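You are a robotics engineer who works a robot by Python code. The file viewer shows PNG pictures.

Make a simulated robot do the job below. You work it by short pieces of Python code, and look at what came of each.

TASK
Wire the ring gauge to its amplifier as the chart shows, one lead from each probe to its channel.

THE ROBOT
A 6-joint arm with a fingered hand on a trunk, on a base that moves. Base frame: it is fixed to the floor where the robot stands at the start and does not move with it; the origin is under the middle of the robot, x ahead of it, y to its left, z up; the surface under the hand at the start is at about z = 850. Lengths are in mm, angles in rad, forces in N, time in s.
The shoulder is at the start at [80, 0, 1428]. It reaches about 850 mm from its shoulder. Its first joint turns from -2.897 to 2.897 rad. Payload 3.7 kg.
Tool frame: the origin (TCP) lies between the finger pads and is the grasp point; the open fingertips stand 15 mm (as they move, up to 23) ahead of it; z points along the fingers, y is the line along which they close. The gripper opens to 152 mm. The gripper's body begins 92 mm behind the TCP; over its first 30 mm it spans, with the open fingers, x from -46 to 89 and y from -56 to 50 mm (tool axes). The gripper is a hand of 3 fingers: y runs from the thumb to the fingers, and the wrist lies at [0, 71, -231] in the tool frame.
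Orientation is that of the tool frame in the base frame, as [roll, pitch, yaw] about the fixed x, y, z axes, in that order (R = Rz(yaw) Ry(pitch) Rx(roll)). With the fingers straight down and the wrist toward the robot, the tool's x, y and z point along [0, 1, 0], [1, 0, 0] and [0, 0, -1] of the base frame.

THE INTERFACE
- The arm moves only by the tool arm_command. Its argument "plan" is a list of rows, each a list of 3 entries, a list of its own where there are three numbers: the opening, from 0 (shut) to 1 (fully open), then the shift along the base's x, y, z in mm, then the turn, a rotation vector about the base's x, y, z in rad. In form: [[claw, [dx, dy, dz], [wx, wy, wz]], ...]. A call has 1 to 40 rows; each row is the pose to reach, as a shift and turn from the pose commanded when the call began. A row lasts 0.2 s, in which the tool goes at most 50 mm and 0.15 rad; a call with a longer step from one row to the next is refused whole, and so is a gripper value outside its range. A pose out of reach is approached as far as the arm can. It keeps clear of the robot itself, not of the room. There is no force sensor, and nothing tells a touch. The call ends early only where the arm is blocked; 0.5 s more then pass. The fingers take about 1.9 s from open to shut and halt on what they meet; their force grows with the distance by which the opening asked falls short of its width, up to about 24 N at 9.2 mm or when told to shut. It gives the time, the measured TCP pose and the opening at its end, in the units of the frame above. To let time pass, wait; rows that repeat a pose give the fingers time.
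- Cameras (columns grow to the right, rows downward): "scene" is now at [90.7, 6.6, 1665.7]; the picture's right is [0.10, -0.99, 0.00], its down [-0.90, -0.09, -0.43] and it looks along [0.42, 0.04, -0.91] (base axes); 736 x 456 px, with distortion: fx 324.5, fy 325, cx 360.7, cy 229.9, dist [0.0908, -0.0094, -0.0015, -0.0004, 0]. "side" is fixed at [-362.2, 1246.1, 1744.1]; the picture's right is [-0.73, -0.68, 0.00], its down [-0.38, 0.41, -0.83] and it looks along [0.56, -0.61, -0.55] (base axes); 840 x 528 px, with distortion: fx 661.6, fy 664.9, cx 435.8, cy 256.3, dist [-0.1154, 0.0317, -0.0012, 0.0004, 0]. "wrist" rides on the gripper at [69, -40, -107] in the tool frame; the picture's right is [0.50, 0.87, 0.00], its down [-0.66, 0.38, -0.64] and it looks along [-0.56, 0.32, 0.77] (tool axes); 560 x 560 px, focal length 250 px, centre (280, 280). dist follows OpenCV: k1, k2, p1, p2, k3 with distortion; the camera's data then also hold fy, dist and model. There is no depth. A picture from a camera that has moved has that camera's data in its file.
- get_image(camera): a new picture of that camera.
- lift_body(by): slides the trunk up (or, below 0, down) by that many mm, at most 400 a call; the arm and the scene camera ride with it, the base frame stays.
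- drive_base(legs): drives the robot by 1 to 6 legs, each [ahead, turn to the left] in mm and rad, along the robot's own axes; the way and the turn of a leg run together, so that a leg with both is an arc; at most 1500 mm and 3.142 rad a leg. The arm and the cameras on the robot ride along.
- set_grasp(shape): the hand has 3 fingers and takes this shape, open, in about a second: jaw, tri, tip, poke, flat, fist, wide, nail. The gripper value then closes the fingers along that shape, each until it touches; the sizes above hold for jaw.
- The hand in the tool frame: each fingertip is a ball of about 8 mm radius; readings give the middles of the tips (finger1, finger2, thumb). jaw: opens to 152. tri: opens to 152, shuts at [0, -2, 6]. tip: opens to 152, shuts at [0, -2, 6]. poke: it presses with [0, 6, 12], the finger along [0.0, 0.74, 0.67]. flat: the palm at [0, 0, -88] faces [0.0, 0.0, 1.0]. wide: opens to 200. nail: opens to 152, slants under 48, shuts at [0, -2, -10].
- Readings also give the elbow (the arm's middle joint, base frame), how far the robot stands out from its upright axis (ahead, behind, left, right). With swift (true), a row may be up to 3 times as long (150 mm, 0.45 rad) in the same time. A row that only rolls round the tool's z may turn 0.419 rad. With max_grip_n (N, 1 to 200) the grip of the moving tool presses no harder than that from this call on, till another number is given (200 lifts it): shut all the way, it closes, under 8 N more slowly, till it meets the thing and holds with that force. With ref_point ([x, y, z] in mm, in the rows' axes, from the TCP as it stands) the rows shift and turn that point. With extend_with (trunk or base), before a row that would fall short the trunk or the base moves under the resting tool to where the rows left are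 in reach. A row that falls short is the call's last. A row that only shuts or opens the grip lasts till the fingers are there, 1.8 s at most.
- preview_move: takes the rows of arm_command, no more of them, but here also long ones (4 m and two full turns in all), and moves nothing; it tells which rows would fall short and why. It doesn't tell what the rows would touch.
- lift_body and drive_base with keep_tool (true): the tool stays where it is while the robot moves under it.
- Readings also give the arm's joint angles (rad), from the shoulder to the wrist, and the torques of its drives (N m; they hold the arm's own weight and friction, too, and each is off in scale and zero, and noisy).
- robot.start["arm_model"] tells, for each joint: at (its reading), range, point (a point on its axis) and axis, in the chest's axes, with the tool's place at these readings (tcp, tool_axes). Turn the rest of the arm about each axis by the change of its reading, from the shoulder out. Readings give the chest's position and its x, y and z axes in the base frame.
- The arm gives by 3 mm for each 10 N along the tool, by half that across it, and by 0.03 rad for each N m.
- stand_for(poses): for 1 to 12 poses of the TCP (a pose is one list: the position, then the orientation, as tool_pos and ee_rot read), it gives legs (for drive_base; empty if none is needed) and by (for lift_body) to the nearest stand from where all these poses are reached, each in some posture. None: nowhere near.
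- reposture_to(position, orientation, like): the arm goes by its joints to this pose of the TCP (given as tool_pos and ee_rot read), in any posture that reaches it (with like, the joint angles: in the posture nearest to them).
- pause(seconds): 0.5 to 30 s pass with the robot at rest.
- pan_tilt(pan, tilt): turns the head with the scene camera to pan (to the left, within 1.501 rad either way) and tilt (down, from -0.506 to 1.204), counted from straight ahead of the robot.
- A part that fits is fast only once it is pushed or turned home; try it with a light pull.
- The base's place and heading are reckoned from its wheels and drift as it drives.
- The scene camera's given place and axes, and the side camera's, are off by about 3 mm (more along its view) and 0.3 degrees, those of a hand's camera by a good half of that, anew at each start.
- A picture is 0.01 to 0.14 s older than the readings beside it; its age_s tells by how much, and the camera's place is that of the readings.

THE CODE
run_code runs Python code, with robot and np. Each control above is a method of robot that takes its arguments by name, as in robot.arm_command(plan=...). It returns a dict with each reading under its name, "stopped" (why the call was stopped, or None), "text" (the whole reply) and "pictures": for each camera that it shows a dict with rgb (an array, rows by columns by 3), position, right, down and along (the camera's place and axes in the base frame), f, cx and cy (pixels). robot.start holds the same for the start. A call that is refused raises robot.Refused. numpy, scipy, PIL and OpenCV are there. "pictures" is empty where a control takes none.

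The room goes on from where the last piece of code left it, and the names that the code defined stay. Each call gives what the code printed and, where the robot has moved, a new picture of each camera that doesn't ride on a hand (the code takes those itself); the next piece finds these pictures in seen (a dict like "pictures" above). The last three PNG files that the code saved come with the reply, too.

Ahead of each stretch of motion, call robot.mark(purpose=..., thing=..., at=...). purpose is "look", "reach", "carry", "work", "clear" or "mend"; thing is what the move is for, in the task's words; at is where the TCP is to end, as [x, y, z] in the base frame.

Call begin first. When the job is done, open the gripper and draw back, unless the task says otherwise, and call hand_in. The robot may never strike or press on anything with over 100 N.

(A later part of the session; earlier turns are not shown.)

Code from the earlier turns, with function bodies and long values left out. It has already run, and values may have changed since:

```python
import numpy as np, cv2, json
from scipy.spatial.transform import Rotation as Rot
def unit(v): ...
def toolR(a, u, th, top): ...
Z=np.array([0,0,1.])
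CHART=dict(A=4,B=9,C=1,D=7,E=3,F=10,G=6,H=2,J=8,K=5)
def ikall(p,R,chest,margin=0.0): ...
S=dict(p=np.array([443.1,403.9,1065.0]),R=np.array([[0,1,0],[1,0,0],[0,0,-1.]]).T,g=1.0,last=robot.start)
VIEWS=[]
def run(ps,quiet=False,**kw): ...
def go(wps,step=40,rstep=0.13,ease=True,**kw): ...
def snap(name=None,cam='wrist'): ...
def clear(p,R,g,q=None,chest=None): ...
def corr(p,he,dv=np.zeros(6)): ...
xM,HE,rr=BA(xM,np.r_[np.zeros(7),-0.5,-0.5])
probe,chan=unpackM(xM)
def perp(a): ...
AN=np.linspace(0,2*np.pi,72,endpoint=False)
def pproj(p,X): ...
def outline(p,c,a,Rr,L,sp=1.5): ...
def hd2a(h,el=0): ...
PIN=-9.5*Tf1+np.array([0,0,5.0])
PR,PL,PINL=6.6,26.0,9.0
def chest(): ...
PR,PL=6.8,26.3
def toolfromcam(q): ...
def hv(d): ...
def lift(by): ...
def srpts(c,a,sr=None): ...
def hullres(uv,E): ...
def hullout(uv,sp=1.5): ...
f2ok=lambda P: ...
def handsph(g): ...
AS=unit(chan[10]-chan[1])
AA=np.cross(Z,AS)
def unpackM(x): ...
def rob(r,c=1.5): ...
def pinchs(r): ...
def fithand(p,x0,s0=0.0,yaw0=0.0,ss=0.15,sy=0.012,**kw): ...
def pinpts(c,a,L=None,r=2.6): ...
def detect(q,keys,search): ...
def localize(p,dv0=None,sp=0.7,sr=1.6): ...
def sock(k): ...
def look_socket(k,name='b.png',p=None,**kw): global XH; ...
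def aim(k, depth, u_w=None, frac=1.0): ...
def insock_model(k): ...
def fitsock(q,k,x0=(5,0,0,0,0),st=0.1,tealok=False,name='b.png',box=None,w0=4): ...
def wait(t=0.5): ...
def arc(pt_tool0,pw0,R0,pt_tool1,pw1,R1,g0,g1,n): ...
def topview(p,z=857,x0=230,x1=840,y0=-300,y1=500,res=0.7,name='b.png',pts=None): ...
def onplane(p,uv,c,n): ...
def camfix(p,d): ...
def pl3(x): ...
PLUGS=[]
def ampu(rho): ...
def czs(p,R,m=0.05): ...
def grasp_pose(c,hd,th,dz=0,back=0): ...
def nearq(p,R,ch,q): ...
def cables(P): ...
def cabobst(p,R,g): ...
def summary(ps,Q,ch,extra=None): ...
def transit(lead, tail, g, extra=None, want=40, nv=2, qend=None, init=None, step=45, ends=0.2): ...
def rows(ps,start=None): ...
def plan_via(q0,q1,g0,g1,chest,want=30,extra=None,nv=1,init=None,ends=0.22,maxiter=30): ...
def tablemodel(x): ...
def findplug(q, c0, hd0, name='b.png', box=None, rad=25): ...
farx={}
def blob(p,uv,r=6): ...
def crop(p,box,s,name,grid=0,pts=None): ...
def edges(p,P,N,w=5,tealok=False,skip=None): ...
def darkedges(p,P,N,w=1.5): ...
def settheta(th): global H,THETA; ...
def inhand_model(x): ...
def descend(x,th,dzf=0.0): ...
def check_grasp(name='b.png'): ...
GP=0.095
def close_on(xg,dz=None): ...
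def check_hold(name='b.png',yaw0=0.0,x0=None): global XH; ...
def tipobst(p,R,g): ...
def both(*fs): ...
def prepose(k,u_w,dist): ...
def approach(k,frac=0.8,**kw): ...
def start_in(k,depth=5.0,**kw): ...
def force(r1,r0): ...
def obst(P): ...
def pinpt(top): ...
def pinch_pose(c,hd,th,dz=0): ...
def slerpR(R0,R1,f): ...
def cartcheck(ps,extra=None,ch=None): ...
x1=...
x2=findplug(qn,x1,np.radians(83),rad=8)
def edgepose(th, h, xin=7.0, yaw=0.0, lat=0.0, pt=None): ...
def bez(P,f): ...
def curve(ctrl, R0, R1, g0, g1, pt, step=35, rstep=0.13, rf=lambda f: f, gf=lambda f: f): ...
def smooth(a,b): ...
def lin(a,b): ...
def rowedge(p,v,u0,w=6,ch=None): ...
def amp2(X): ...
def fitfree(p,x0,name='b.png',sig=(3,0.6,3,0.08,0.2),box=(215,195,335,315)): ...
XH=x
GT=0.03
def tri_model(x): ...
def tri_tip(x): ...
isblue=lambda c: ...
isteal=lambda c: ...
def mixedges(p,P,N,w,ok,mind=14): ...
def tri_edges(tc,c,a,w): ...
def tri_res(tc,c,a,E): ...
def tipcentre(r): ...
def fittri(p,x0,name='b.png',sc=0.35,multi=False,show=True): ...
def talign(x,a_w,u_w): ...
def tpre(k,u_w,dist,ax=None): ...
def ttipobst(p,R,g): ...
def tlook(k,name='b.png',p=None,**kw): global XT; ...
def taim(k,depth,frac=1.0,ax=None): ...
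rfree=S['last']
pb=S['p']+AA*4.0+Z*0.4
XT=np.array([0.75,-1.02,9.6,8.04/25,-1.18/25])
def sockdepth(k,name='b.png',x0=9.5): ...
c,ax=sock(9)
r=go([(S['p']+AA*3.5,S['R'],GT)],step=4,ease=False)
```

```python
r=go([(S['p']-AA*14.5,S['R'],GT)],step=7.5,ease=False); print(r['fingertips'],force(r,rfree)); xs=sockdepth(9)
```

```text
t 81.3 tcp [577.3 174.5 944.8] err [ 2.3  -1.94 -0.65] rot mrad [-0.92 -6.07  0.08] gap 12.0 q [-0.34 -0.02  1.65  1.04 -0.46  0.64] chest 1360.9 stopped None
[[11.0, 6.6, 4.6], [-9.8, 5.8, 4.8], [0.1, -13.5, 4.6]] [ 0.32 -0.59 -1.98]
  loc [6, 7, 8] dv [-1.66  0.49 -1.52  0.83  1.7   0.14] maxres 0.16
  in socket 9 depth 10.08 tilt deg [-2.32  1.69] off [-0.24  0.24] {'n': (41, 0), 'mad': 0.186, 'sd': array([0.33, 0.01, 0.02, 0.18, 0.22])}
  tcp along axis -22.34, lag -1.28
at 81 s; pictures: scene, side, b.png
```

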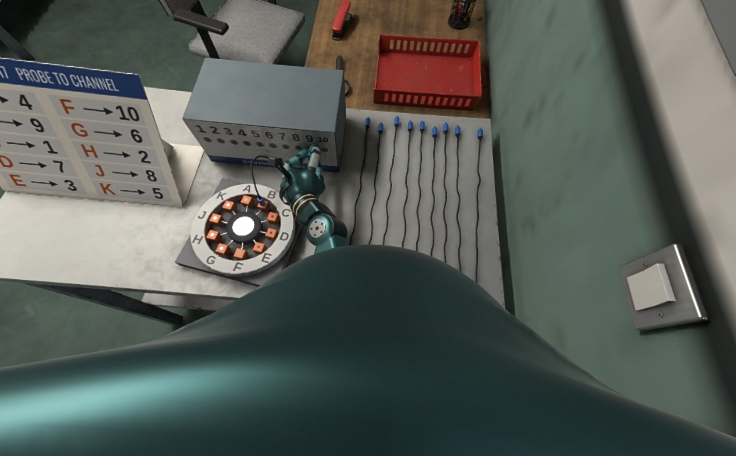

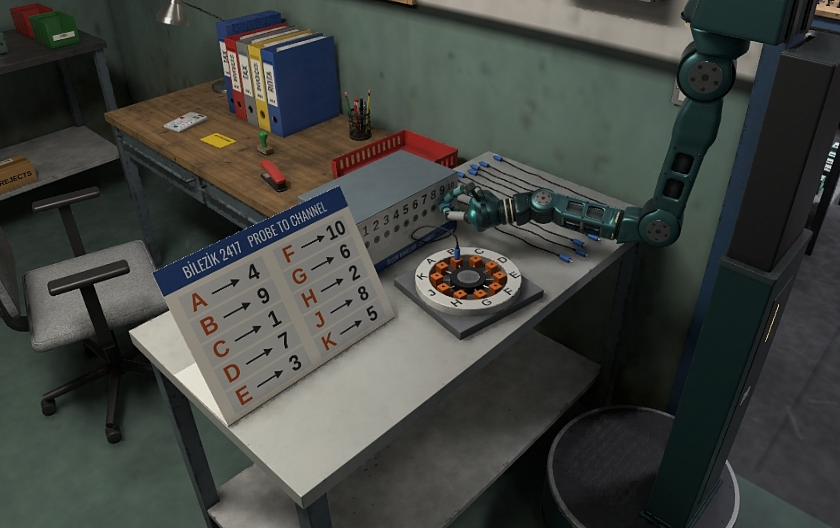

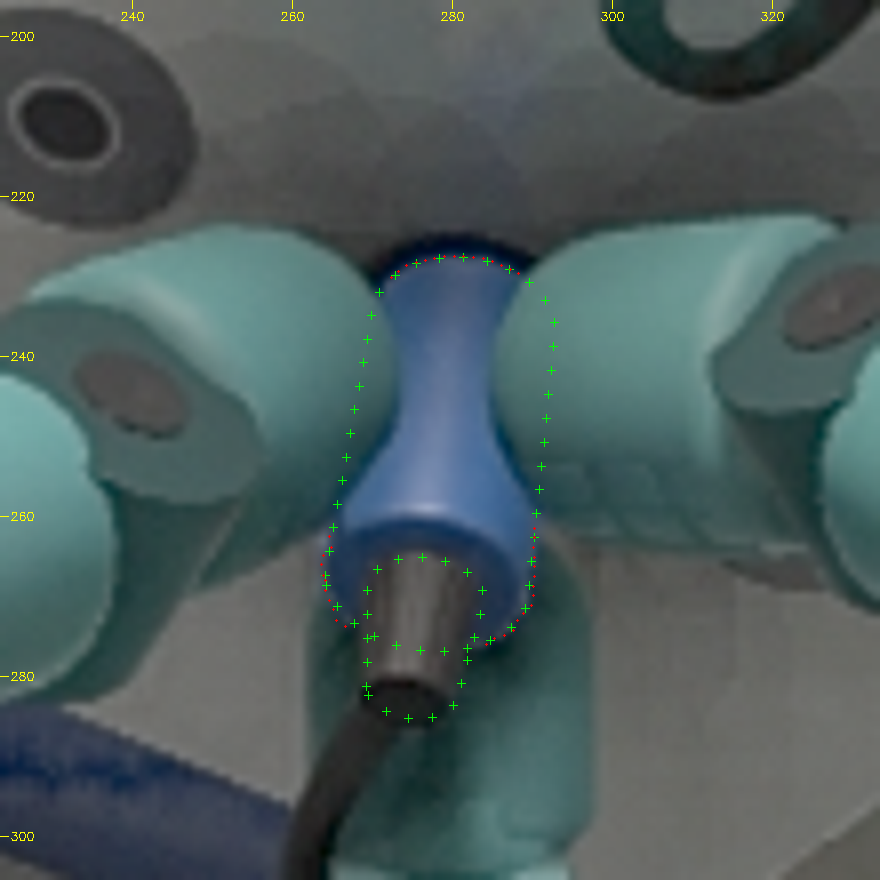

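```python
PLUGS.append(9)
CH=0.7
def plugpts(c,a,Rr,L,ch=None):
    ch=CH if ch is None else ch
    e1,e2=perp(a); D=np.cos(AN)[:,None]*e1+np.sin(AN)[:,None]*e2
    return np.vstack([c+a*s+D*r for s,r in [(-L/2,Rr-ch),(-L/2+ch,Rr),(L/2-ch,Rr),(L/2,Rr-ch)]])
print([(i,v['r']['clock']) for i,v in enumerate(VIEWS) if i>42])
def tri_edges(tc,c,a,w):
    P,N=outline(tc,c,a,PR,PL,1.0); us=pproj(tc,srpts(c,a)); up=pproj(tc,pinpts(c,a)); ub=pproj(tc,plugpts(c,a,PR,PL))
    m=hullres(us,P)>1.5
    E1=mixedges(tc,P[m],N[m],w,lambda P,ci,co:isblue(ci) and ci[2]-ci[1]>9 and (co[2]-co[1])<0.45*(ci[2]-ci[1]) and (not isteal(co) or P[1]>263) and (P[1]>250 or ci[2]>45))
    P,N=hullout(us,1.0); ax=unit(np.diff(pproj(tc,[c,c-a*5]),axis=0)[0]); m=np.abs(N@ax)<0.6
    E2=mixedges(tc,P[m],N[m],min(w,2),lambda P,ci,co:not isblue(ci) and not isteal(ci) and (isblue(co) or isteal(co)))
    return E1,E2,np.zeros((0,2))
for CH in (0.7,0.35,0.02):
    print('chamfer',CH)
    for v in VIEWS[-6:]:
        qq=corr(v,HE,v['dv']); x=fittri(v,XT,name=None,show=False); tp,tR=toolfromcam(qq); tip,a=tri_tip(x); d=tp+tR@tip-chan[9]
        print('  ',v['r']['clock'],'lat',np.array([d@-AS,d[2]]),'depth %.2f'%(d@AA),'tilt',np.degrees([(tR@a)@-AS,(tR@a)[2]]),x[:3])
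    for v in VIEWS[44:47:2]:
        xx=findplug(corr(v,HE,v['dv']) if 'dv' in v else corr(v,HE),x1 if v is VIEWS[44] else x2,(x1 if v is VIEWS[44] else x2)[2],name=None,rad=2) if v['r']['clock']<67 else None
```

```text
[(43, 58.2), (44, 63.0), (45, 65.8), (46, 68.4), (47, 72.1), (48, 72.1), (49, 73.4), (50, 74.2), (51, 76.0), (52, 77.7), (53, 78.7), (54, 79.6), (55, 80.0), (56, 80.4), (57, 81.3)]
chamfer 0.7
   77.7 lat [0.26 0.49] depth -5.97 tilt [-0.13  2.3 ] [ 0.72 -0.97  8.75]
   78.7 lat [0.7  1.83] depth 3.33 tilt [2.2  2.91] [ 0.77 -1.03  9.26]
   79.6 lat [0.52 1.24] depth 7.50 tilt [0.89 1.37] [ 0.75 -1.06  9.32]
   80.0 lat [0.63 1.48] depth 9.35 tilt [1.26 3.01] [ 0.7  -1.    9.73]
   80.4 lat [0.52 1.02] depth 9.53 tilt [0.75 1.96] [ 0.81 -1.06 10.08]
   81.3 lat [0.52 1.36] depth 9.33 tilt [1.56 1.87] [ 0.73 -1.11  8.62]
  plug [550.67 156.01] hd 106.8 (70, 18) 0.213 | free fit [548.59 154.82 859.95] [114.87   8.76] sd z 0.8
chamfer 0.35
   77.7 lat [-0.05 -0.45] depth -5.82 tilt [-0.82  0.31] [ 0.7  -0.99  8.61]
   78.7 lat [0.38 0.82] depth 3.53 tilt [1.43 0.71] [ 0.77 -1.05  9.1 ]
   79.6 lat [-0.01  0.32] depth 7.74 tilt [-0.2  -0.49] [ 0.68 -1.03  9.08]
   80.0 lat [0.26 0.3 ] depth 9.62 tilt [0.37 0.45] [ 0.67 -1.03  9.5 ]
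   80.4 lat [ 0.05 -0.04] depth 9.79 tilt [-0.3  -0.33] [ 0.76 -1.05  9.83]
   81.3 lat [0.35 0.54] depth 9.48 tilt [1.16 0.29] [ 0.64 -1.12  8.48]
  plug [550.68 155.97] hd 106.8 (71, 18) 0.239 | free fit [548.39 154.66 860.26] [115.27   9.15] sd z 0.8
chamfer 0.02
   77.7 lat [-0.19 -1.06] depth -5.75 tilt [-1.13 -0.96] [ 0.67 -1.    8.53]
   78.7 lat [-0.05 -0.19] depth 3.80 tilt [ 0.48 -1.47] [ 0.75 -1.05  8.83]
   79.6 lat [-0.23 -0.57] depth 7.90 tilt [-0.77 -2.38] [ 0.66 -1.07  8.89]
   80.0 lat [-0.01 -0.5 ] depth 9.78 tilt [-0.22 -1.2 ] [ 0.6  -1.02  9.32]
   80.4 lat [-0.22 -0.73] depth 9.91 tilt [-0.87 -1.74] [ 0.69 -1.04  9.68]
   81.3 lat [-0.18 -0.44] depth 9.76 tilt [ 0.04 -1.86] [ 0.68 -1.12  8.19]
  plug [550.68 155.91] hd 106.8 (72, 17) 0.264 | free fit [548.29 154.59 860.39] [115.35   9.36] sd z 0.8
at 81 s; pictures: none, as the robot has not moved
```

```python
CH=0.25
def insertpose(k,top,tilt,rho,depth=10.0,fr=9.0):
    c,ax=sock(k); R=toolR(ax,ampu(rho),tilt,top); return c+ax*(depth-(PINL+PL-fr))-R@np.array([0,0,5.0]),R
P0=list(PLUGS)
def hc(p,R,g,ch):
    s=ikall(p,R,np.array([0,0,ch]),0.03)
    if not s: return None
    q=min(s,key=lambda q:q[4]); return clear(p,R,g,q,np.array([0,0,ch])),q
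for k in (1,2,3,4,5,6,7,8,10):
    for top in (('th',) if k==1 else ('f1',)):
        for rho in ((-90,-60,-30,0,30,60,90) if k==1 else (-40,-20,0,20,60)):
            p,R=insertpose(k,top,12,rho); o=hc(p,R,0.12,1340)
            if o: print(k,top,rho,{a:round(b) for a,b in o[0].items() if b<25 and a!='amp'},np.round(o[1],2))
            else: print(k,top,rho,'none')
    PLUGS.append(k)
PLUGS[:]=P0
for k in range(2,11):
    for top in (('th',) if k==2 else ('f1',)):
        for th in (30,35,42):
            x=farx[k]; R=toolR(hd2a(x[2]),Z,th,top); p=np.r_[x[:2],859.8]-hd2a(x[2])*7-R@pinpt(top); z=czs(p,R,0.04)
            o=hc(p,R,0.18,z[1]) if z else None
            print(k,top,th,z,o and {a:round(b) for a,b in o[0].items() if b<30 and a!='table'},o and np.round(o[1],2))
```

```text
1 th -90 none
1 th -60 none
1 th -30 none
1 th 0 none
1 th 30 none
1 th 60 none
1 th 90 none
2 f1 -40 {'gauge': 20, 'chart': 16, 'plugs': 7} [-0.97  0.62  0.95 -0.59 -1.05  1.43]
2 f1 -20 {'plugs': 7} [-0.93  0.51  1.14 -0.43 -0.86  1.52]
2 f1 0 {'plugs': -2} [-0.88  0.42  1.23 -0.29 -0.6   1.62]
2 f1 20 {'gauge': 18, 'plugs': -10} [-0.84  0.36  1.22 -0.14 -0.27  1.72]
2 f1 60 {'gauge': -4, 'plugs': 1} [-0.81  0.39  0.91  0.02  0.52  2.04]
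3 f1 -40 {'gauge': 13, 'chart': 23, 'plugs': 7} [-0.93  0.52  1.14 -0.55 -1.1   1.34]
3 f1 -20 {'gauge': 25, 'plugs': 7} [-0.88  0.42  1.29 -0.37 -0.9   1.43]
3 f1 0 {'plugs': -2} [-0.83  0.34  1.35 -0.2  -0.63  1.51]
3 f1 20 {'gauge': 15, 'plugs': -10} [-0.79  0.29  1.34  0.05 -0.31  1.52]
3 f1 60 {'gauge': -4, 'plugs': 1} [-0.76  0.3   1.05 -0.11  0.47  2.17]
4 f1 -40 {'gauge': 8, 'plugs': 7} [-0.89  0.43  1.29 -0.51 -1.13  1.27]
4 f1 -20 {'gauge': 18, 'plugs': 7} [-0.83  0.34  1.41 -0.32 -0.92  1.35]
4 f1 0 {'plugs': -2} [-0.77  0.27  1.46 -0.11 -0.66  1.41]
4 f1 20 {'gauge': 14, 'plugs': -10} [-0.73  0.22  1.44  0.22 -0.35  1.35]
4 f1 60 {'gauge': -4, 'plugs': 1} [-0.69  0.22  1.16 -0.26  0.45  2.32]
5 f1 -40 {'gauge': 7, 'plugs': 7} [-0.84  0.35  1.41 -0.47 -1.15  1.19]
5 f1 -20 {'gauge': 15, 'plugs': 7} [-0.78  0.27  1.52 -0.26 -0.94  1.27]
5 f1 0 {'plugs': -2} [-0.71  0.2   1.56 -0.02 -0.68  1.31]
5 f1 20 {'gauge': 18, 'plugs': -10} [-0.66  0.16  1.52  0.38 -0.39  1.18]
5 f1 60 {'gauge': -4, 'plugs': -10} [-0.62  0.16  1.25  2.71 -0.45 -0.64]
6 f1 -40 {'gauge': 8, 'plugs': -1} [-0.78  0.28  1.52 -0.43 -1.16  1.12]
6 f1 -20 {'gauge': 14, 'plugs': 3} [-0.71  0.21  1.61 -0.2  -0.96  1.19]
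6 f1 0 {'plugs': -2} [-0.64  0.15  1.63  0.08 -0.71  1.2 ]
6 f1 20 {'gauge': 22, 'plugs': -10} [-0.58  0.1   1.59  0.53 -0.44  1.03]
6 f1 60 {'gauge': 2, 'plugs': 1} [-0.54  0.11  1.32  2.54 -0.47 -0.46]
7 f1 -40 {'gauge': 8, 'plugs': -1} [-0.72  0.22  1.61 -0.39 -1.17  1.05]
7 f1 -20 {'gauge': 18, 'plugs': 1} [-0.64  0.15  1.69 -0.13 -0.97  1.11]
7 f1 0 {'plugs': -2} [-0.56  0.09  1.7   0.18 -0.73  1.09]
7 f1 20 {'plugs': -10} [-0.49  0.05  1.65  0.66 -0.5   0.89]
7 f1 60 {'gauge': 9, 'plugs': 1} [-0.45  0.06  1.38  2.38 -0.52 -0.3 ]
8 f1 -40 {'gauge': 15, 'plugs': -6} [-0.65  0.16  1.69 -0.34 -1.16  0.97]
8 f1 -20 {'gauge': 21, 'plugs': -10} [-0.56  0.1   1.75 -0.06 -0.97  1.01]
8 f1 0 {'plugs': -2} [-0.47  0.05  1.76  0.29 -0.76  0.97]
8 f1 20 {'plugs': -10} [-0.4   0.02  1.7   0.79 -0.57  0.76]
8 f1 60 {'gauge': 22, 'plugs': 0} [-0.35  0.02  1.43  2.26 -0.59 -0.17]
10 f1 -40 {'plugs': 7} [-0.49  0.06  1.82 -0.22 -1.14  0.8 ]
10 f1 -20 {'plugs': 7} [-0.38  0.02  1.85  0.11 -1.    0.8 ]
10 f1 0 {'plugs': -2} [-0.28 -0.02  1.83  0.51 -0.85  0.73]
10 f1 20 {'plugs': -10} [-0.19 -0.04  1.76  0.98 -0.73  0.55]
10 f1 60 {'plugs': 1} [-0.13 -0.02  1.48  2.07 -0.76  0.03]
2 th 30 (1020, 1310) {'amp': 10} [-0.12  0.64  0.54  0.23  0.58  2.92]
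2 th 35 (1060, 1330) {'amp': 10} [-0.12  0.71  0.39  0.24  0.57  2.93]
2 th 42 (1110, 1340) {'amp': 10} [-0.11  0.72  0.44 -2.81 -0.39 -0.31]
3 f1 30 (1000, 1360) {'amp': 11} [ 0.09  0.76  0.46  0.9  -0.85  0.16]
3 f1 35 (1000, 1360) {'amp': 11} [ 0.09  0.86  0.31  0.87 -0.87  0.2 ]
3 f1 42 (1000, 1340) {'amp': 12} [ 0.09  0.91  0.37  0.74 -1.03  0.41]
4 f1 30 (1000, 1310) {} [ 0.18  0.95  0.27  0.92 -0.92  0.07]
4 f1 35 (1000, 1290) {} [ 0.17  0.93  0.45  0.78 -1.09  0.31]
4 f1 42 (1000, 1260) {} [ 0.16  1.04  0.42  0.7  -1.22  0.45]
5 f1 30 (1000, 1320) {} [ 0.24  0.87  0.4   0.89 -0.97  0.11]
5 f1 35 (1000, 1310) {} [ 0.24  0.92  0.39  0.81 -1.05  0.23]
5 f1 42 (1000, 1280) {} [ 0.23  1.    0.42  0.71 -1.21  0.42]
6 f1 30 (1000, 1300) {} [ 0.3   0.91  0.41  0.88 -1.04  0.11]
6 f1 35 (1000, 1290) {} [ 0.29  0.98  0.35  0.81 -1.1   0.21]
6 f1 42 (1000, 1260) {} [ 0.28  1.1   0.28  0.73 -1.2   0.34]
7 f1 30 (1000, 1310) {} [ 0.37  0.88  0.43  0.89 -1.07  0.06]
7 f1 35 (1000, 1300) {} [ 0.36  0.93  0.41  0.81 -1.14  0.18]
7 f1 42 (1000, 1270) {} [ 0.35  1.01  0.43  0.72 -1.29  0.35]
8 f1 30 (1000, 1260) {} [ 0.41  1.03  0.29  0.88 -1.12  0.05]
8 f1 35 (1000, 1240) {} [ 0.4   1.07  0.34  0.8  -1.22  0.2 ]
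8 f1 42 (1000, 1190) {} [ 0.39  1.2   0.33  0.71 -1.38  0.37]
9 f1 30 (1000, 1240) {} [ 0.47  1.01  0.43  0.85 -1.22  0.11]
9 f1 35 (1000, 1220) {} [ 0.46  1.08  0.41  0.78 -1.3   0.22]
9 f1 42 (1000, 1160) {} [ 0.45  1.22  0.39  0.71 -1.47  0.4 ]
10 f1 30 (1000, 1190) {'wall': -9} [ 0.55  1.13  0.35  0.84 -1.27  0.13]
10 f1 35 (1000, 1150) {'wall': -11} [ 0.54  1.21  0.38  0.77 -1.39  0.28]
10 f1 42 None None None
at 81 s; pictures: none, as the robot has not moved
```

```python
print(CHART)
pairs=[(k,v) for k,v in CHART.items() if k!='B']
RHO=(-35,-20,-8,0,8,20,35,55)
def plugdist(P,k):
    c,ax=sock(k); Q=P-c; s=-(Q@ax); rad=np.linalg.norm(Q+s[:,None]*ax,axis=1); d=[]
    for L,rr_ in ((25.5,6.8),(34,3.8)):
        D=np.c_[rad-rr_,s-L]; d.append(np.linalg.norm(np.maximum(D,0),axis=1)+np.minimum(D.max(1),0))
    return np.min(d,0)
CL={}; BASE={}
Hs=handsph(0.12); PLUGS0=list(PLUGS)
for pr,k in pairs:
    for rho in RHO:
        p_,R_=insertpose(k,'f1',15,rho); P=Hs[:,:3]@R_.T+p_; o=hc(p_,R_,0.12,1340)
        BASE[k,rho]=min(o[0]['gauge'],o[0]['chart'],o[0]['plugs']) if o else -99
        for pr2,k2 in pairs:
            CL[k,rho,pr2]=min((plugdist(P,pr2)-Hs[:,3]).min(),(plugdist(P,k2)-Hs[:,3]).min()) if k2!=k else 99
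def segd(p,a,b):
    t=np.clip((p-a)@(b-a)/((b-a)@(b-a)),0,1); return np.linalg.norm(p-a-t*(b-a))
def cost(pr,k,done):
    best=max((min([BASE[k,rho]]+[CL[k,rho,d] for d in done]),rho) for rho in RHO)
    over=[d for d in list(done)+['B'] if segd(probe[pr][:2],probe[d][:2],chan[CHART[d]][:2])<22]
    return max(0,5-best[0])**1.3+4*len(over),best,over
import functools
@functools.lru_cache(None)
def dp(done):
    if len(done)==9: return 0,()
    o=[]
    for pr,k in pairs:
        if pr in done: continue
        c,b,ov=cost(pr,k,done); c+=(0.8*max(0,k-4) if len(done)<2 else 0); c2,rest=dp(tuple(sorted(done+(pr,)))); o.append((c+c2,((pr,k,round(b[0]),b[1],tuple(ov)),)+rest))
    return min(o)
print(dp(()))
for order in ('CHEAKGDJF','CAKJDHEGF','CHKJDGEAF','KACJDHEGF'):
    print(order,[(pr,CHART[pr],round(cost(pr,CHART[pr],tuple(order[:i]))[1][0]),cost(pr,CHART[pr],tuple(order[:i]))[1][1],cost(pr,CHART[pr],tuple(order[:i]))[2]) for i,pr in enumerate(order)])
```

```text
{'A': 4, 'B': 9, 'C': 1, 'D': 7, 'E': 3, 'F': 10, 'G': 6, 'H': 2, 'J': 8, 'K': 5}
(np.float64(14.826534790896677), (('K', 5, 17, -20, ()), ('A', 4, 7, 35, ()), ('E', 3, 2, 8, ()), ('G', 6, 6, -20, ()), ('J', 8, 9, 35, ()), ('H', 2, 7, 20, ()), ('C', 1, 6, 35, ()), ('D', 7, -1, 55, ()), ('F', 10, 9, -35, ())))
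CHEAKGDJF [('C', 1, 13, -35, []), ('H', 2, 9, -35, []), ('E', 3, 9, -35, []), ('A', 4, 9, -35, ['C', 'E']), ('K', 5, 2, -8, []), ('G', 6, 6, -20, []), ('D', 7, 3, -20, []), ('J', 8, -1, 55, ['H']), ('F', 10, 9, -35, [])]
CAKJDHEGF [('C', 1, 13, -35, []), ('A', 4, 22, -20, ['C']), ('K', 5, 2, -8, []), ('J', 8, 9, 35, []), ('D', 7, 9, 35, []), ('H', 2, 9, -35, []), ('E', 3, -2, 0, []), ('G', 6, -1, 55, []), ('F', 10, 9, -35, [])]
CHKJDGEAF [('C', 1, 13, -35, []), ('H', 2, 9, -35, []), ('K', 5, 17, -20, []), ('J', 8, 9, 35, ['H']), ('D', 7, 9, 35, []), ('G', 6, -1, 55, []), ('E', 3, 9, -35, []), ('A', 4, -2, 0, ['C', 'J', 'G', 'E']), ('F', 10, 9, -35, [])]
KACJDHEGF [('K', 5, 17, -20, []), ('A', 4, 7, 35, []), ('C', 1, 13, -35, []), ('J', 8, 9, 35, []), ('D', 7, 9, 35, []), ('H', 2, 9, -35, []), ('E', 3, -2, 0, []), ('G', 6, -1, 55, []), ('F', 10, 9, -35, [])]
at 81 s; pictures: none, as the robot has not moved
```

```python
ORDER='KAEGJHCDF'
for xy in ((290,10),(340,10),(330,58),(350,-100)):
    for hd in (180,200,220):
        print(xy,hd,[(th,czs(*grasp_pose(np.array(xy),np.radians(hd),th),0.04)) for th in (30,36,42,48)])
# vertical edge
EV=chan[10]+AS*29.6+AA*1.0; UV=unit(-AA+AS)
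def vedgepose(th,h,z=992.0,yaw=0.0,lat=0.0):
    R=Rot.from_rotvec(-yaw*UV).as_matrix()@toolR(-Z,UV,th,'f1'); return np.r_[EV[:2],z]+UV*h+np.cross(UV,-Z)*lat-R@PIN,R
for th,h in ((42,17),(35,10),(20,4),(12,-1),(0,-1)):
    p_,R_=vedgepose(th,h); print('vedge',th,czs(p_,R_),hc(p_,R_,0.095,1400) and ({k:round(v) for k,v in hc(p_,R_,0.095,1400)[0].items() if v<30},np.round(hc(p_,R_,0.095,1400)[1],2)))
for k in 'KAEGJHCDF':
    out=[]
    for h in (135,180,225,270,315):
        R_=toolR(-Z,hv(h),10,'f1'); p_=probe[k]+Z*16-R_@[0,0,5]; out.append((h,czs(p_,R_)))
    print(k,out)
for ch in (1280,1310,1340):
    print(ch,[(k,round(hc(*insertpose(k,'f1',15,r_),0.12,ch)[0]['gauge'])) for k,r_ in ((5,-20),(4,35),(3,8),(2,20),(1,35),(7,55)) if hc(*insertpose(k,'f1',15,r_),0.12,ch)])
```

```text
(290, 10) 180 [(30, (1430, 1460)), (36, (1440, 1470)), (42, (1440, 1470)), (48, (1440, 1470))]
(290, 10) 200 [(30, (1410, 1470)), (36, (1410, 1470)), (42, (1410, 1470)), (48, (1400, 1470))]
(290, 10) 220 [(30, (1390, 1470)), (36, (1380, 1470)), (42, (1370, 1470)), (48, (1360, 1470))]
(340, 10) 180 [(30, (1390, 1410)), (36, (1410, 1450)), (42, (1410, 1470)), (48, (1410, 1470))]
(340, 10) 200 [(30, (1380, 1430)), (36, (1390, 1470)), (42, (1380, 1470)), (48, (1380, 1470))]
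(340, 10) 220 [(30, (1350, 1460)), (36, (1350, 1470)), (42, (1350, 1470)), (48, (1340, 1470))]
(330, 58) 180 [(30, (1400, 1410)), (36, (1420, 1450)), (42, (1430, 1470)), (48, (1430, 1470))]
(330, 58) 200 [(30, (1390, 1420)), (36, (1400, 1460)), (42, (1400, 1470)), (48, (1400, 1470))]
(330, 58) 220 [(30, (1370, 1450)), (36, (1370, 1470)), (42, (1370, 1470)), (48, (1360, 1470))]
(350, -100) 180 [(30, (1360, 1410)), (36, (1360, 1440)), (42, (1360, 1470)), (48, (1360, 1470))]
(350, -100) 200 [(30, (1330, 1440)), (36, (1330, 1470)), (42, (1320, 1470)), (48, (1320, 1470))]
(350, -100) 220 [(30, (1390, 1470)), (36, (1400, 1470)), (42, (1410, 1470)), (48, (1410, 1470))]
vedge 42 (1040, 1470) ({'amp': 12}, array([-0.03,  0.13,  1.85,  0.18, -0.78, -2.65]))
vedge 35 (1080, 1470) ({'amp': 7}, array([-0.08,  0.2 ,  1.84,  0.06, -0.93, -2.61]))
vedge 20 (1140, 1470) ({'amp': 3}, array([-0.17,  0.36,  1.76, -0.12, -1.21, -2.62]))
vedge 12 (1160, 1470) ({'amp': -1}, array([-0.22,  0.45,  1.66, -0.21, -1.32, -2.64]))
vedge 0 (1190, 1470) ({'amp': -1}, array([-0.28,  0.58,  1.48, -0.33, -1.44, -2.68]))
K [(135, None), (180, (1340, 1460)), (225, (1160, 1470)), (270, (1100, 1470)), (315, (1100, 1470))]
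A [(135, (1360, 1360)), (180, (1340, 1470)), (225, (1160, 1470)), (270, (1120, 1290)), (315, (1120, 1470))]
E [(135, None), (180, (1450, 1470)), (225, (1270, 1470)), (270, (1220, 1470)), (315, (1240, 1470))]
G [(135, (1470, 1470)), (180, (1450, 1470)), (225, (1260, 1470)), (270, (1190, 1470)), (315, (1240, 1470))]
J [(135, None), (180, (1370, 1460)), (225, (1180, 1470)), (270, (1120, 1470)), (315, (1150, 1470))]
H [(135, None), (180, (1410, 1470)), (225, (1230, 1470)), (270, (1160, 1470)), (315, (1210, 1470))]
C [(135, None), (180, (1380, 1470)), (225, (1220, 1470)), (270, None), (315, (1220, 1470))]
D [(135, None), (180, (1420, 1470)), (225, (1250, 1470)), (270, None), (315, (1240, 1470))]
F [(135, None), (180, (1470, 1470)), (225, (1280, 1470)), (270, (1220, 1470)), (315, (1240, 1470))]
1280 [(5, 17), (4, 9), (3, 23), (2, 21), (1, 21), (7, 15)]
1310 [(5, 17), (4, 9), (3, 23), (2, 21), (1, 21), (7, 15)]
1340 [(5, 17), (4, 9), (3, 23), (2, 21), (1, 21), (7, 15)]
at 81 s; pictures: none, as the robot has not moved
```

```python
def pose_far(x,th,skew=0.0,dz=0.0,rear=5.6,roll=0.0,left=0.0):
    a=hd2a(x[2]); ah=hd2a(x[2]+np.radians(skew)); sL=np.cross(Z,ah)
    R=toolR(ah,np.cos(np.radians(roll))*Z-np.sin(np.radians(roll))*sL,th,'f1')
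    return np.r_[x[:2],859.8+dz+abs(roll)*0.27]-a*(PL/2-rear)+sL*left-R@PIN,R
def chain(*segs):
    out=[]
    for s in segs: out+=s
    return out
def release_rows(back=30,g=0.2,up=None):
    p,R=S['p'],S['R']; z=R[:,2]; tp=np.array(S['last']['tool_pos']); p=p+np.clip((tp-p)@z,-4,4)*z*0.6
    return [(p,R,0.12),(p-z*3,R,g),(p-z*14,R,g)]
x3=np.array([farx[3][0],farx[3][1],farx[3][2]]); print(x3)
DZ=1360.5-1320
pf,Rf=pose_far(x3,33,dz=20+DZ,rear=2)
rel=release_rows(); pa=rel[-1][0]
mid=curve([pa,pa+[-45,-5,15],np.array([500,20,990.]),pf+[-110,-15,35],pf],S['R'],Rf,0.2,0.18,np.zeros(3),step=45,rf=lin(0.1,0.8))
ps=rel+mid; Q=cartcheck(ps); print(np.round(Q[::2],2))
```

```text
[763.34  12.95  -0.02]
rows 12 min clearance {'table': (50, 1), 'amp': (3, 0), 'gauge': (46, 2), 'plugs': (1, 0)}
  path (576, 176, 945) (562, 176, 948) (534, 128, 964) (570, 51, 970) (648, 14, 958) (734, 11, 936)
  q range [-0.36 -0.15  0.94  0.66 -1.42  0.52] [ 0.12  0.66  2.01  1.03 -0.45  0.85]
[[-0.35 -0.02  1.64  1.03 -0.46  0.65]
 [-0.36 -0.06  1.7   0.99 -0.45  0.7 ]
 [-0.21 -0.15  1.95  0.81 -0.77  0.85]
 [ 0.07  0.02  1.96  0.77 -1.27  0.8 ]
 [ 0.12  0.31  1.64  0.67 -1.42  0.73]
 [ 0.1   0.58  1.11  0.68 -1.23  0.58]]
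at 81 s; pictures: none, as the robot has not moved
```

```python
def rowclear(ps,Q,keys=('amp','gauge','plugs','table'),extra=None):
    cs=[]
    for (p,R,g),q in zip(ps,Q):
        c=clear(p,R,g,q,chest())
        if extra: c.update(extra(p,R,g))
        cs.append(c)
    for k in keys: print('  ',k,[int(min(c[k],99)) for c in cs])
rowclear(ps,Q)
cm=[clear(p_,R_,g_)['amp'] for p_,R_,g_ in ps[3:]]
if min(cm)>8:
    robot.mark(purpose='clear',thing='plug in channel 9',at=pa.tolist())
    r=run(rel,max_grip_n=6)
    robot.mark(purpose='reach',thing='far plug of the lead for K to 5',at=pose_far(x3,33)[0].tolist())
    r=run(mid); lift(1320-r['chest position'][2])
    p=snap('a.png'); qn=corr(p,HE); x3=findplug(qn,x3,x3[2],rad=8)
```

```text
amp [2, 4, 15, 33, 41, 43, 40, 43, 41, 30, 21, 16]
   gauge [48, 48, 46, 56, 77, 99, 99, 99, 99, 99, 99, 99]
   plugs [1, 7, 8, 9, 25, 53, 75, 86, 98, 99, 99, 98]
   table [50, 49, 52, 60, 76, 87, 91, 90, 83, 74, 63, 57]
t 82.4 tcp [564.1 175.  948.3] err [ 1.37 -1.07  0.  ] rot mrad [ 2.48 -3.83  3.68] gap 31.2 q [-0.36 -0.06  1.7   1.   -0.46  0.69] chest 1360.3 stopped None
t 84.7 tcp [752.9  10.7 929.1] err [-0.28 -2.43 -1.89] rot mrad [ 0.79  0.72 -1.05] gap 27.3 q [ 0.09  0.66  0.94  0.7  -1.15  0.52] chest 1360.3 stopped None
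lift 85.8 [753.3, 12.0, 890.8] err [ 0.12 -1.13  0.11] [-0.2, 0.3, 1322.3] None
  plug [762.73  11.95] hd -0.0 (47, 21) 0.127 | free fit [762.22  12.45 857.86] [-2.34 -3.96] sd z 1.2
at 86 s; pictures: scene, side, a.png, b.png
```

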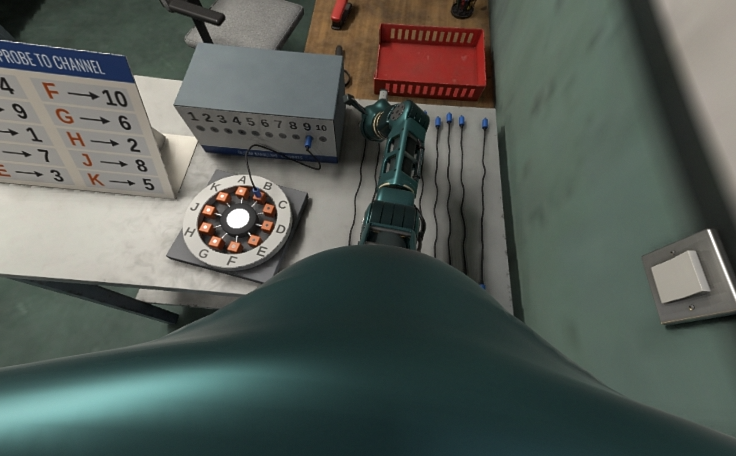

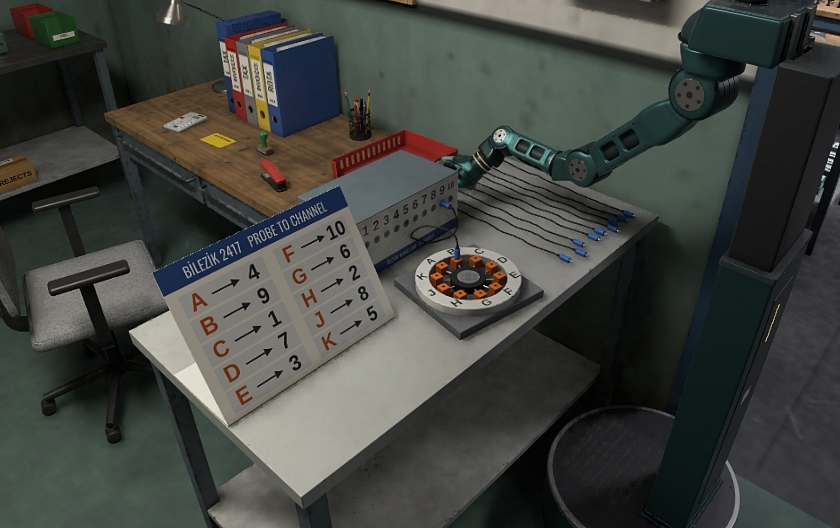

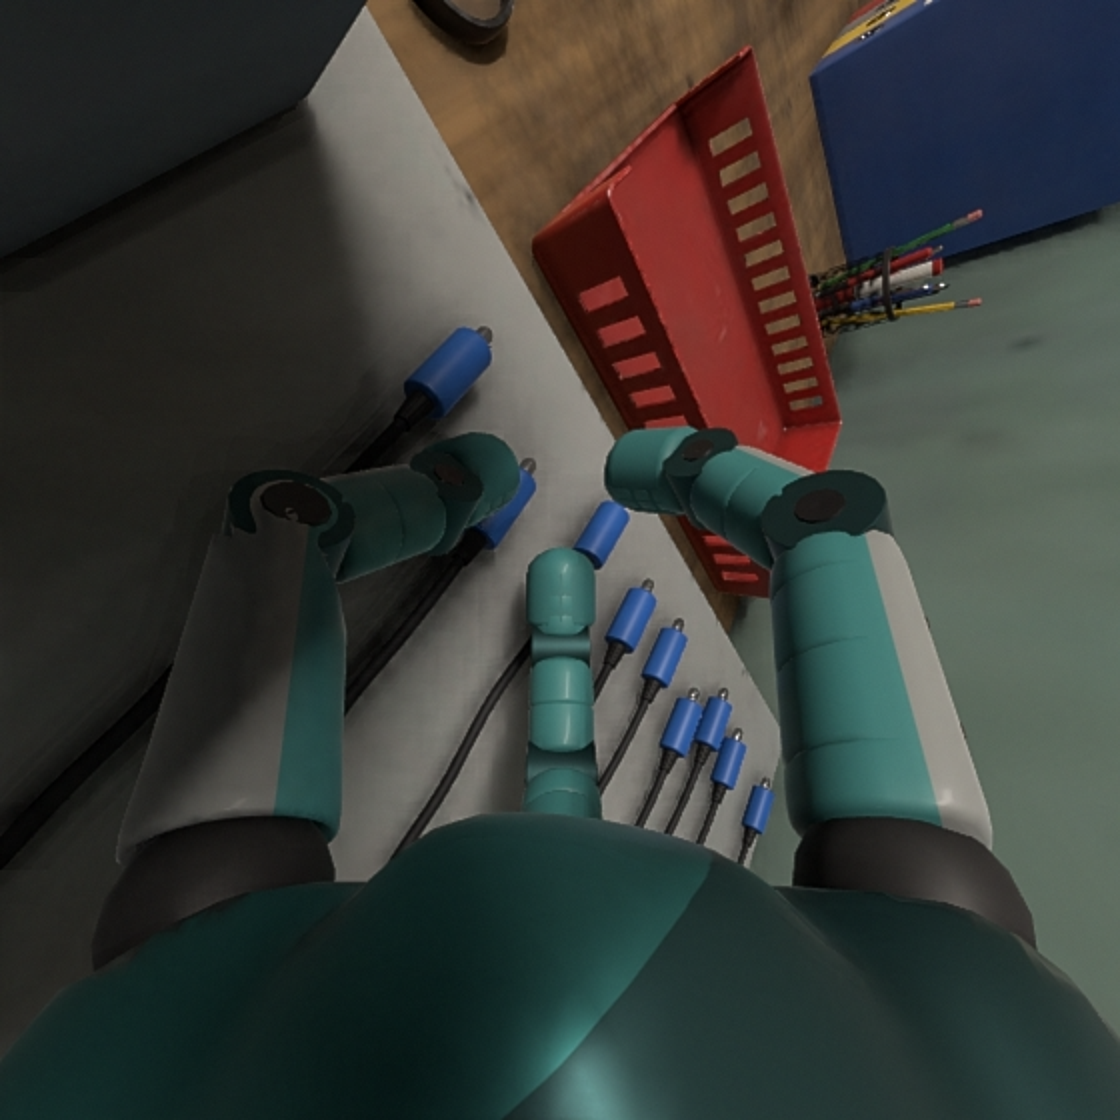

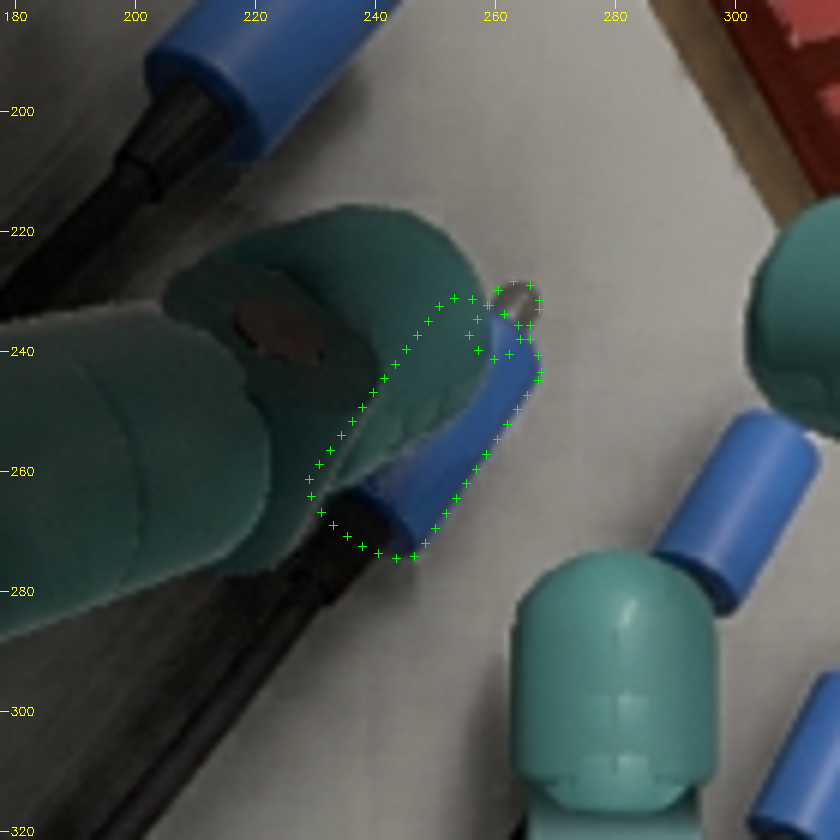

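```python
def pick(x,th,skew=0.0,rear=5.6,roll=0.0,left=0.0,g=0.18,press=1.0,off=None,name='b.png'):
    global XH
    settheta(th)
    off=np.clip(np.array(S['last']['tool_pos'])-S['p'],-1.5,1.5)*[0.7,0.7,0.4] if off is None else off
    pg,Rg=pose_far(x,th,skew,0,rear,roll,left); pc=pg-off; pl_=pose_far(x,th,skew,0,rear,roll,0)[0]-off-Z*press
    h=S['p'][2]-pc[2]
    ps=([(pc+Z*h*0.62+(S['p']-pc)*[0.25,0.25,0],slerpR(S['R'],Rg,0.8),g)] if h>24 else [])+[(pc+Z*6,Rg,g),(pc,Rg,g),(pl_,Rg,0.14),(pl_,Rg,GP),(pl_,Rg,GP),(pl_,Rg,GP)]
    print({k:round(v,1) for k,v in clear(pg,Rg,g).items() if v<30})
    assert all(ikall(p_,R_,chest(),0.01) for p_,R_,_ in ps)
    r=run(ps,max_grip_n=6); print(r['fingertips'])
    p=snap(); XH=fitfree(p,np.array([PL/2-rear,0,-2.5,-np.radians(skew)*0.4,0]),name=name,sig=(3,0.4,1,0.1,0.04)); return XH
pick(x3,33)
```

```text
{'table': np.float64(-3.2), 'amp': np.float64(13.3)}
t 87.8 tcp [755.9  12.  869.7] err [-0.17 -0.74  0.25] rot mrad [ 0.77  0.73 -1.8 ] gap 20.0 q [ 0.1   0.7   0.77  0.75 -1.08  0.41] chest 1322.2 stopped None
[[11.2, 6.6, 3.7], [-15.1, 7.5, 5.1], [-0.3, -16.0, 5.7]]
  plug [11.24 -0.09 -2.39] [-0.67 -1.37] (49, 3) 0.051 | at tip plane: t -12.0 s 0.1 from rear 0.5 tilt to z 31.6
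at 88 s; pictures: scene, side, b.png
```

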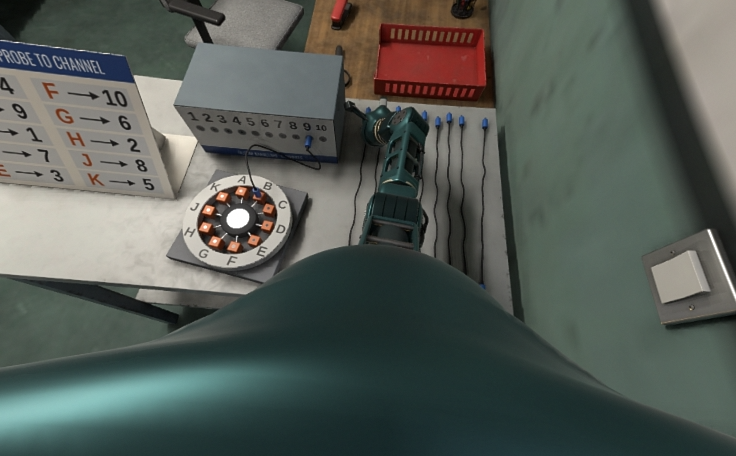

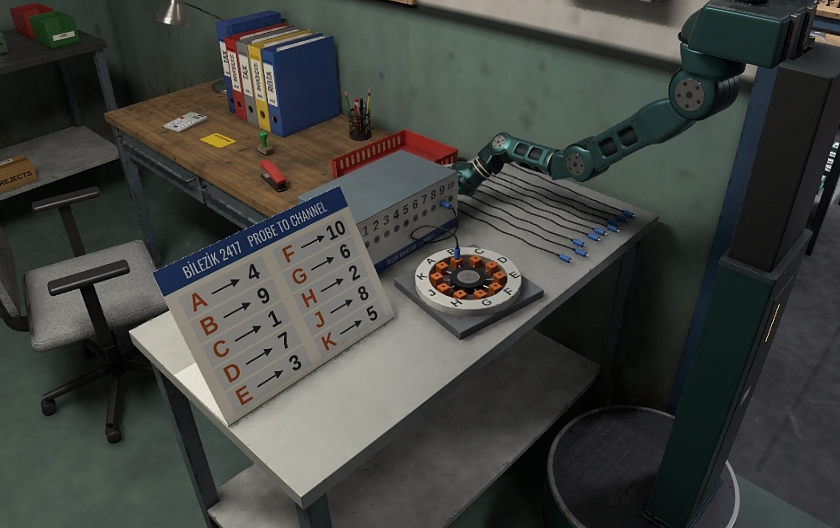

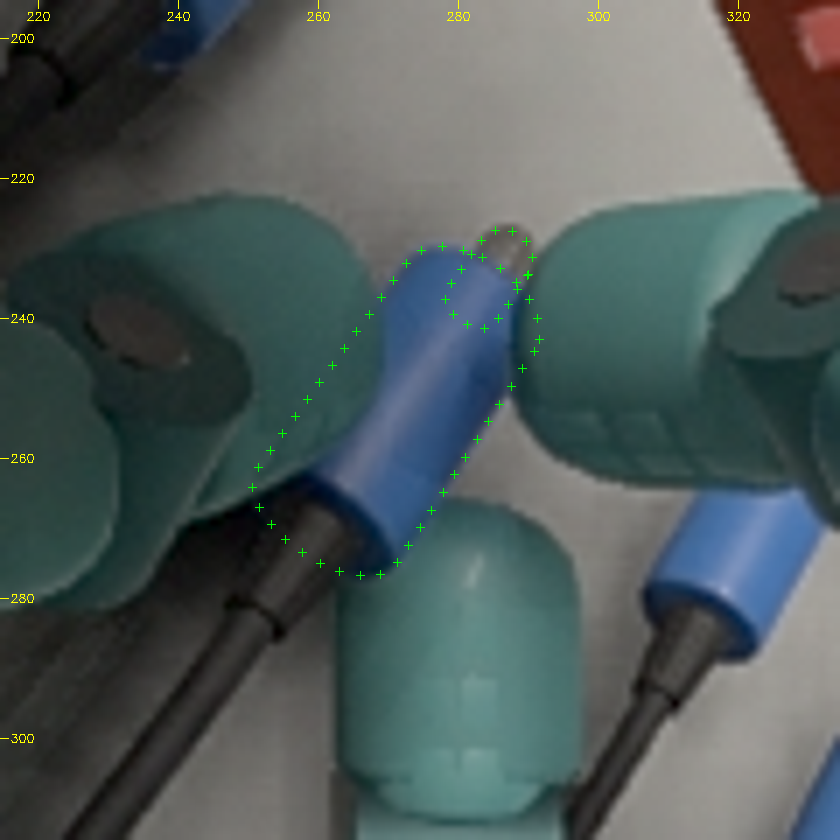

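```python
p=VIEWS[-1]; qn=corr(p,HE); xa=findplug(qn,x3+[3,0,0],0,rad=3,name=None)
for k in (2,4,5):
    print(k,farx[k]); findplug(corr(VIEWS[-2],HE),np.array(farx[k]),farx[k][2],rad=3,name=None); findplug(qn,np.array(farx[k]),farx[k][2],rad=3,name=None)
for v in VIEWS[-2:]:
    tp,tR=toolfromcam(corr(v,HE)); print(tp,v['r']['tool_pos'],tp+tR@PIN)
```

```text
plug [764.03  11.44] hd -1.1 (33, 11) 0.109 | free fit [766.36   9.94 854.9 ] [-2.4  -4.58] sd z 2.2
2 [778.54  52.06  -0.01]
  plug [778.67  51.11] hd 0.1 (96, 21) 0.177 | free fit [778.61  51.16 857.22] [-0.38 -2.69] sd z 0.6
  plug [779.01  50.89] hd 0.3 (103, 12) 0.161 | free fit [779.44  50.82 856.7 ] [ 0.   -1.03] sd z 0.4
4 [791.7  -31.56   0.  ]
  plug [791.23 -33.23] hd -1.8 (59, 0) 0.145 | free fit [793.07 -34.72 855.39] [-4.33 -3.18] sd z 1.0
  plug [792.49 -33.46] hd -1.9 (39, 17) 0.171 | free fit [794.04 -35.4  855.29] [0.01 2.08] sd z 1.1
5 [779.41 -72.12  -0.04]
  plug [778.12 -73.46] hd -1.4 (66, 22) 0.218 | free fit [781.04 -77.64 853.64] [-3.11 -2.24] sd z 1.0
  plug [778.8  -73.54] hd -1.5 (72, 24) 0.246 | free fit [781.   -76.59 854.94] [-3.93 -2.49] sd z 0.8
[751.72  11.32 890.82] [753.3, 12.0, 890.8] [750.74  11.34 880.13]
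[755.32  10.39 868.47] [755.9, 12.0, 869.7] [754.33  10.39 857.78]
at 88 s; pictures: none, as the robot has not moved
```

```python
robot.mark(purpose='mend',thing='pinch on the far plug of the lead for K to 5',at=(S['p']+[4.5,0,0]).tolist())
p0,R0=S['p'].copy(),S['R'].copy(); p1=p0+[4.8,0,0]
r=run([(p0+Z*0.8,R0,0.165),(p0+Z*1.2,R0,0.165),(p1+Z*1.2,R0,0.165),(p1+Z*0.5,R0,0.14),(p1,R0,GP),(p1,R0,GP),(p1,R0,GP)],max_grip_n=6); print(r['fingertips'])
XH=fitfree(snap(),np.array([7,0,-2.5,0,0]),sig=(3,0.4,1,0.1,0.04))
if 5<XH[0]<9.3 and r['fingertips'][2][1]<-15.3:
    robot.mark(purpose='carry',thing='far plug of the lead for K to 5, by way of the amplifier edge',at=edgepose(15,-1)[0].tolist())
    lift(1440-S['last']['chest position'][2]); XH=fitfree(snap(),XH,sig=(3,0.4,1,0.1,0.1))
```

```text
t 90.4 tcp [760.5  12.  868.7] err [-0.37 -0.74 -0.75] rot mrad [ 0.77  0.73 -1.8 ] gap 18.9 q [ 0.1   0.73  0.72  0.76 -1.06  0.39] chest 1322.2 stopped None
[[9.1, 4.4, 3.3], [-11.7, 6.7, 3.4], [-0.3, -16.0, 5.7]]
  plug [ 7.78  0.04 -3.76] [-1.15 -3.12] (45, 16) 0.192 | at tip plane: t -13.3 s 0.2 from rear 3.3 tilt to z 29.9
lift 92.4 [760.6, 11.4, 986.7] err [-0.27 -1.34 -0.55] [1.3, -1.0, 1436.2] None
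  plug [ 7.55  0.44 -3.54] [1.76 0.99] (40, 22) 0.118 | at tip plane: t -13.9 s 0.1 from rear 3.2 tilt to z 34.0
at 93 s; pictures: scene, side, b.png
```

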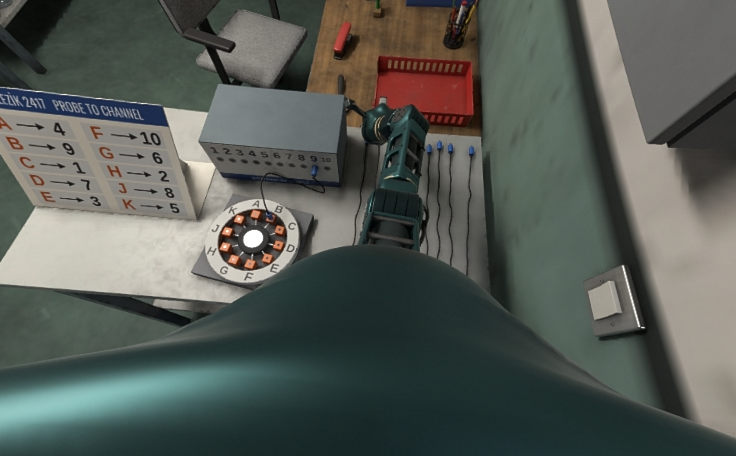

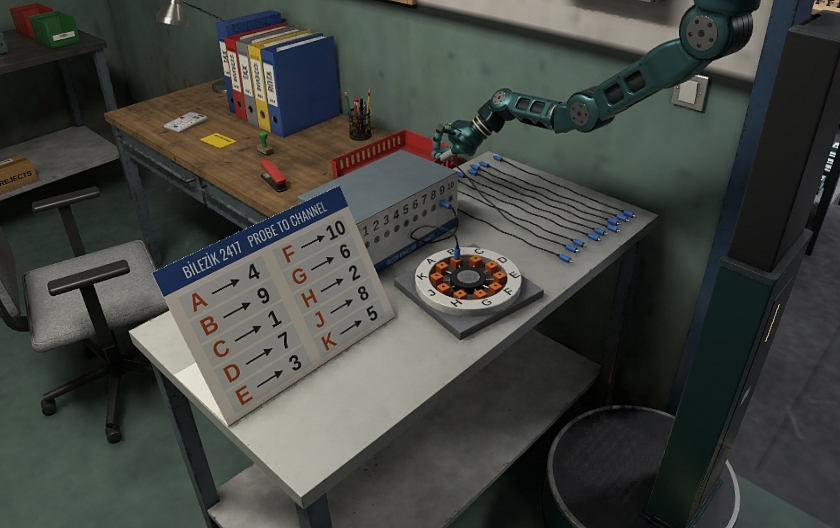

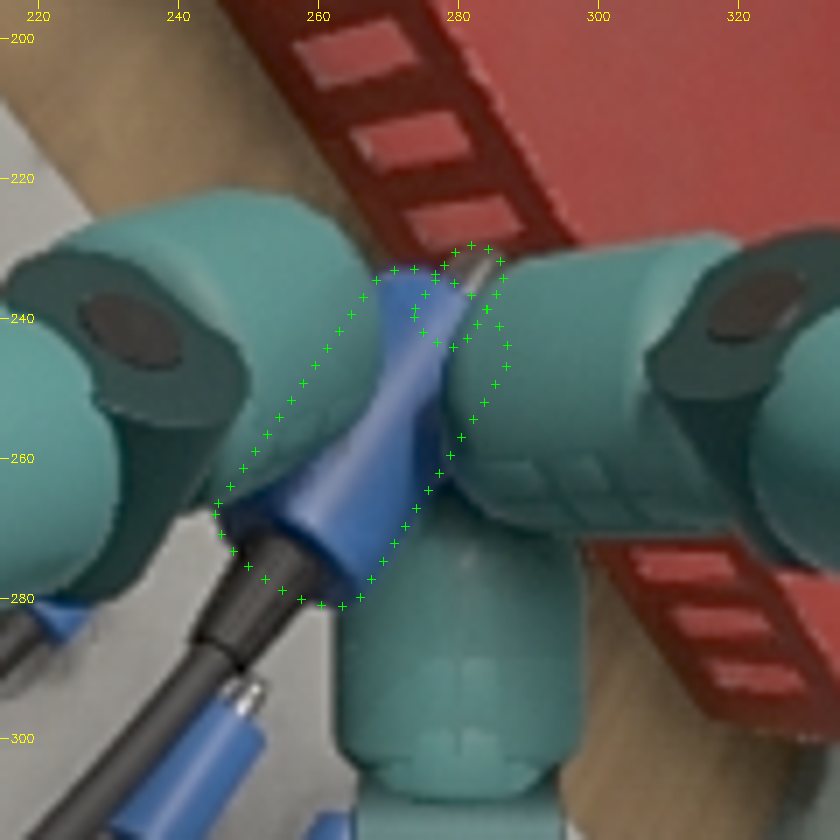

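```python
def plan_edge(thf=19.0,ctrl=None,rf=lin(0.05,0.8),off=np.array([-0.4,-1.3,-0.2])):
    th0=THETA+np.degrees(XH[4]); yw=XH[3]; up=-(XH[2]-XH[0]*np.tan(XH[4])); hc_=6.8+up
    rear=PL/2-XH[0]; xi=rear+4.5; adv=np.clip(5.5-rear,0,2.5)
    pe,Re=edgepose(th0,hc_+6,xin=xi,yaw=yw); pe=pe-off
    pin0=S['p']+S['R']@PIN; pin1=pe+Re@PIN
    ctrl=[pin0+[-25,0,45],pin1+[15,-45,35]] if ctrl is None else ctrl(pin0,pin1)
    ps=curve([pin0]+ctrl+[pin1],S['R'],Re,GP,GP,PIN,step=40,rf=rf)
    sl=[]
    for f,h in ((0.05,hc_+1.5),(0.2,hc_-1.5),(0.4,6.0),(0.6,3.3),(0.8,0.6),(1.0,-1.8)):
        pp,RR=edgepose(th0+(thf-th0)*f,min(h,hc_+1.5-f*10),xin=xi+adv*f,yaw=yw*(1-0.6*f)); sl.append((pp-off,RR,GP))
    Q=cartcheck(ps+sl); rowclear(ps+sl,Q,('amp',))
    return ps+sl
def after_edge(name='b.png',thf=19):
    global XT
    r=S['last']; print(r['fingertips'])
    t=np.tan(np.radians(thf-1)); x0=np.array([-0.8,-0.5,PL/2-XH[0]+2.5,t*np.cos(np.radians(30)),t*0.5])
    XT=fittri(snap(),x0,name=name,sc=1.0,multi=True)
ps=plan_edge()
```

```text
rows 15 min clearance {'amp': (-1, 14), 'plugs': (71, 14)}
  path (752, 13, 998) (719, 21, 1023) (676, 39, 1039) (637, 64, 1043) (611, 97, 1028) (610, 102, 1023) (609, 106, 1019) (608, 110, 1016)
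  q range [ 0.03  0.08  0.88  0.76 -1.35  0.32] [ 0.22  0.67  1.48  1.6  -0.94  0.71]
   amp [50, 49, 50, 52, 52, 47, 39, 22, 12, 8, 6, 4, 2, 0, 0]
at 93 s; pictures: none, as the robot has not moved
```

```python
r=run(ps,max_grip_n=6); after_edge(); snap('a.png');
```

```text
t 96.3 tcp [ 607.3  101.8 1019.9] err [-1.28 -8.49  3.86] rot mrad [  3.64 -13.6  -11.75] gap 18.0 q [ 0.04  0.08  1.44  1.61 -0.95  0.3 ] chest 1437.4 stopped None
[[7.1, 4.8, 1.7], [-11.5, 7.0, 4.1], [-0.5, -15.4, 5.7]]
  tripod centre [-4.48 -5.52] (tips [-2.84 -2.93] ) from rear 7.7 tilt to f1 11.5 side -4.7 tip [-0.84 -0.81 31.94] [25, 16, 0] mad 0.09
at 96 s; pictures: scene, side, b.png, a.png
```

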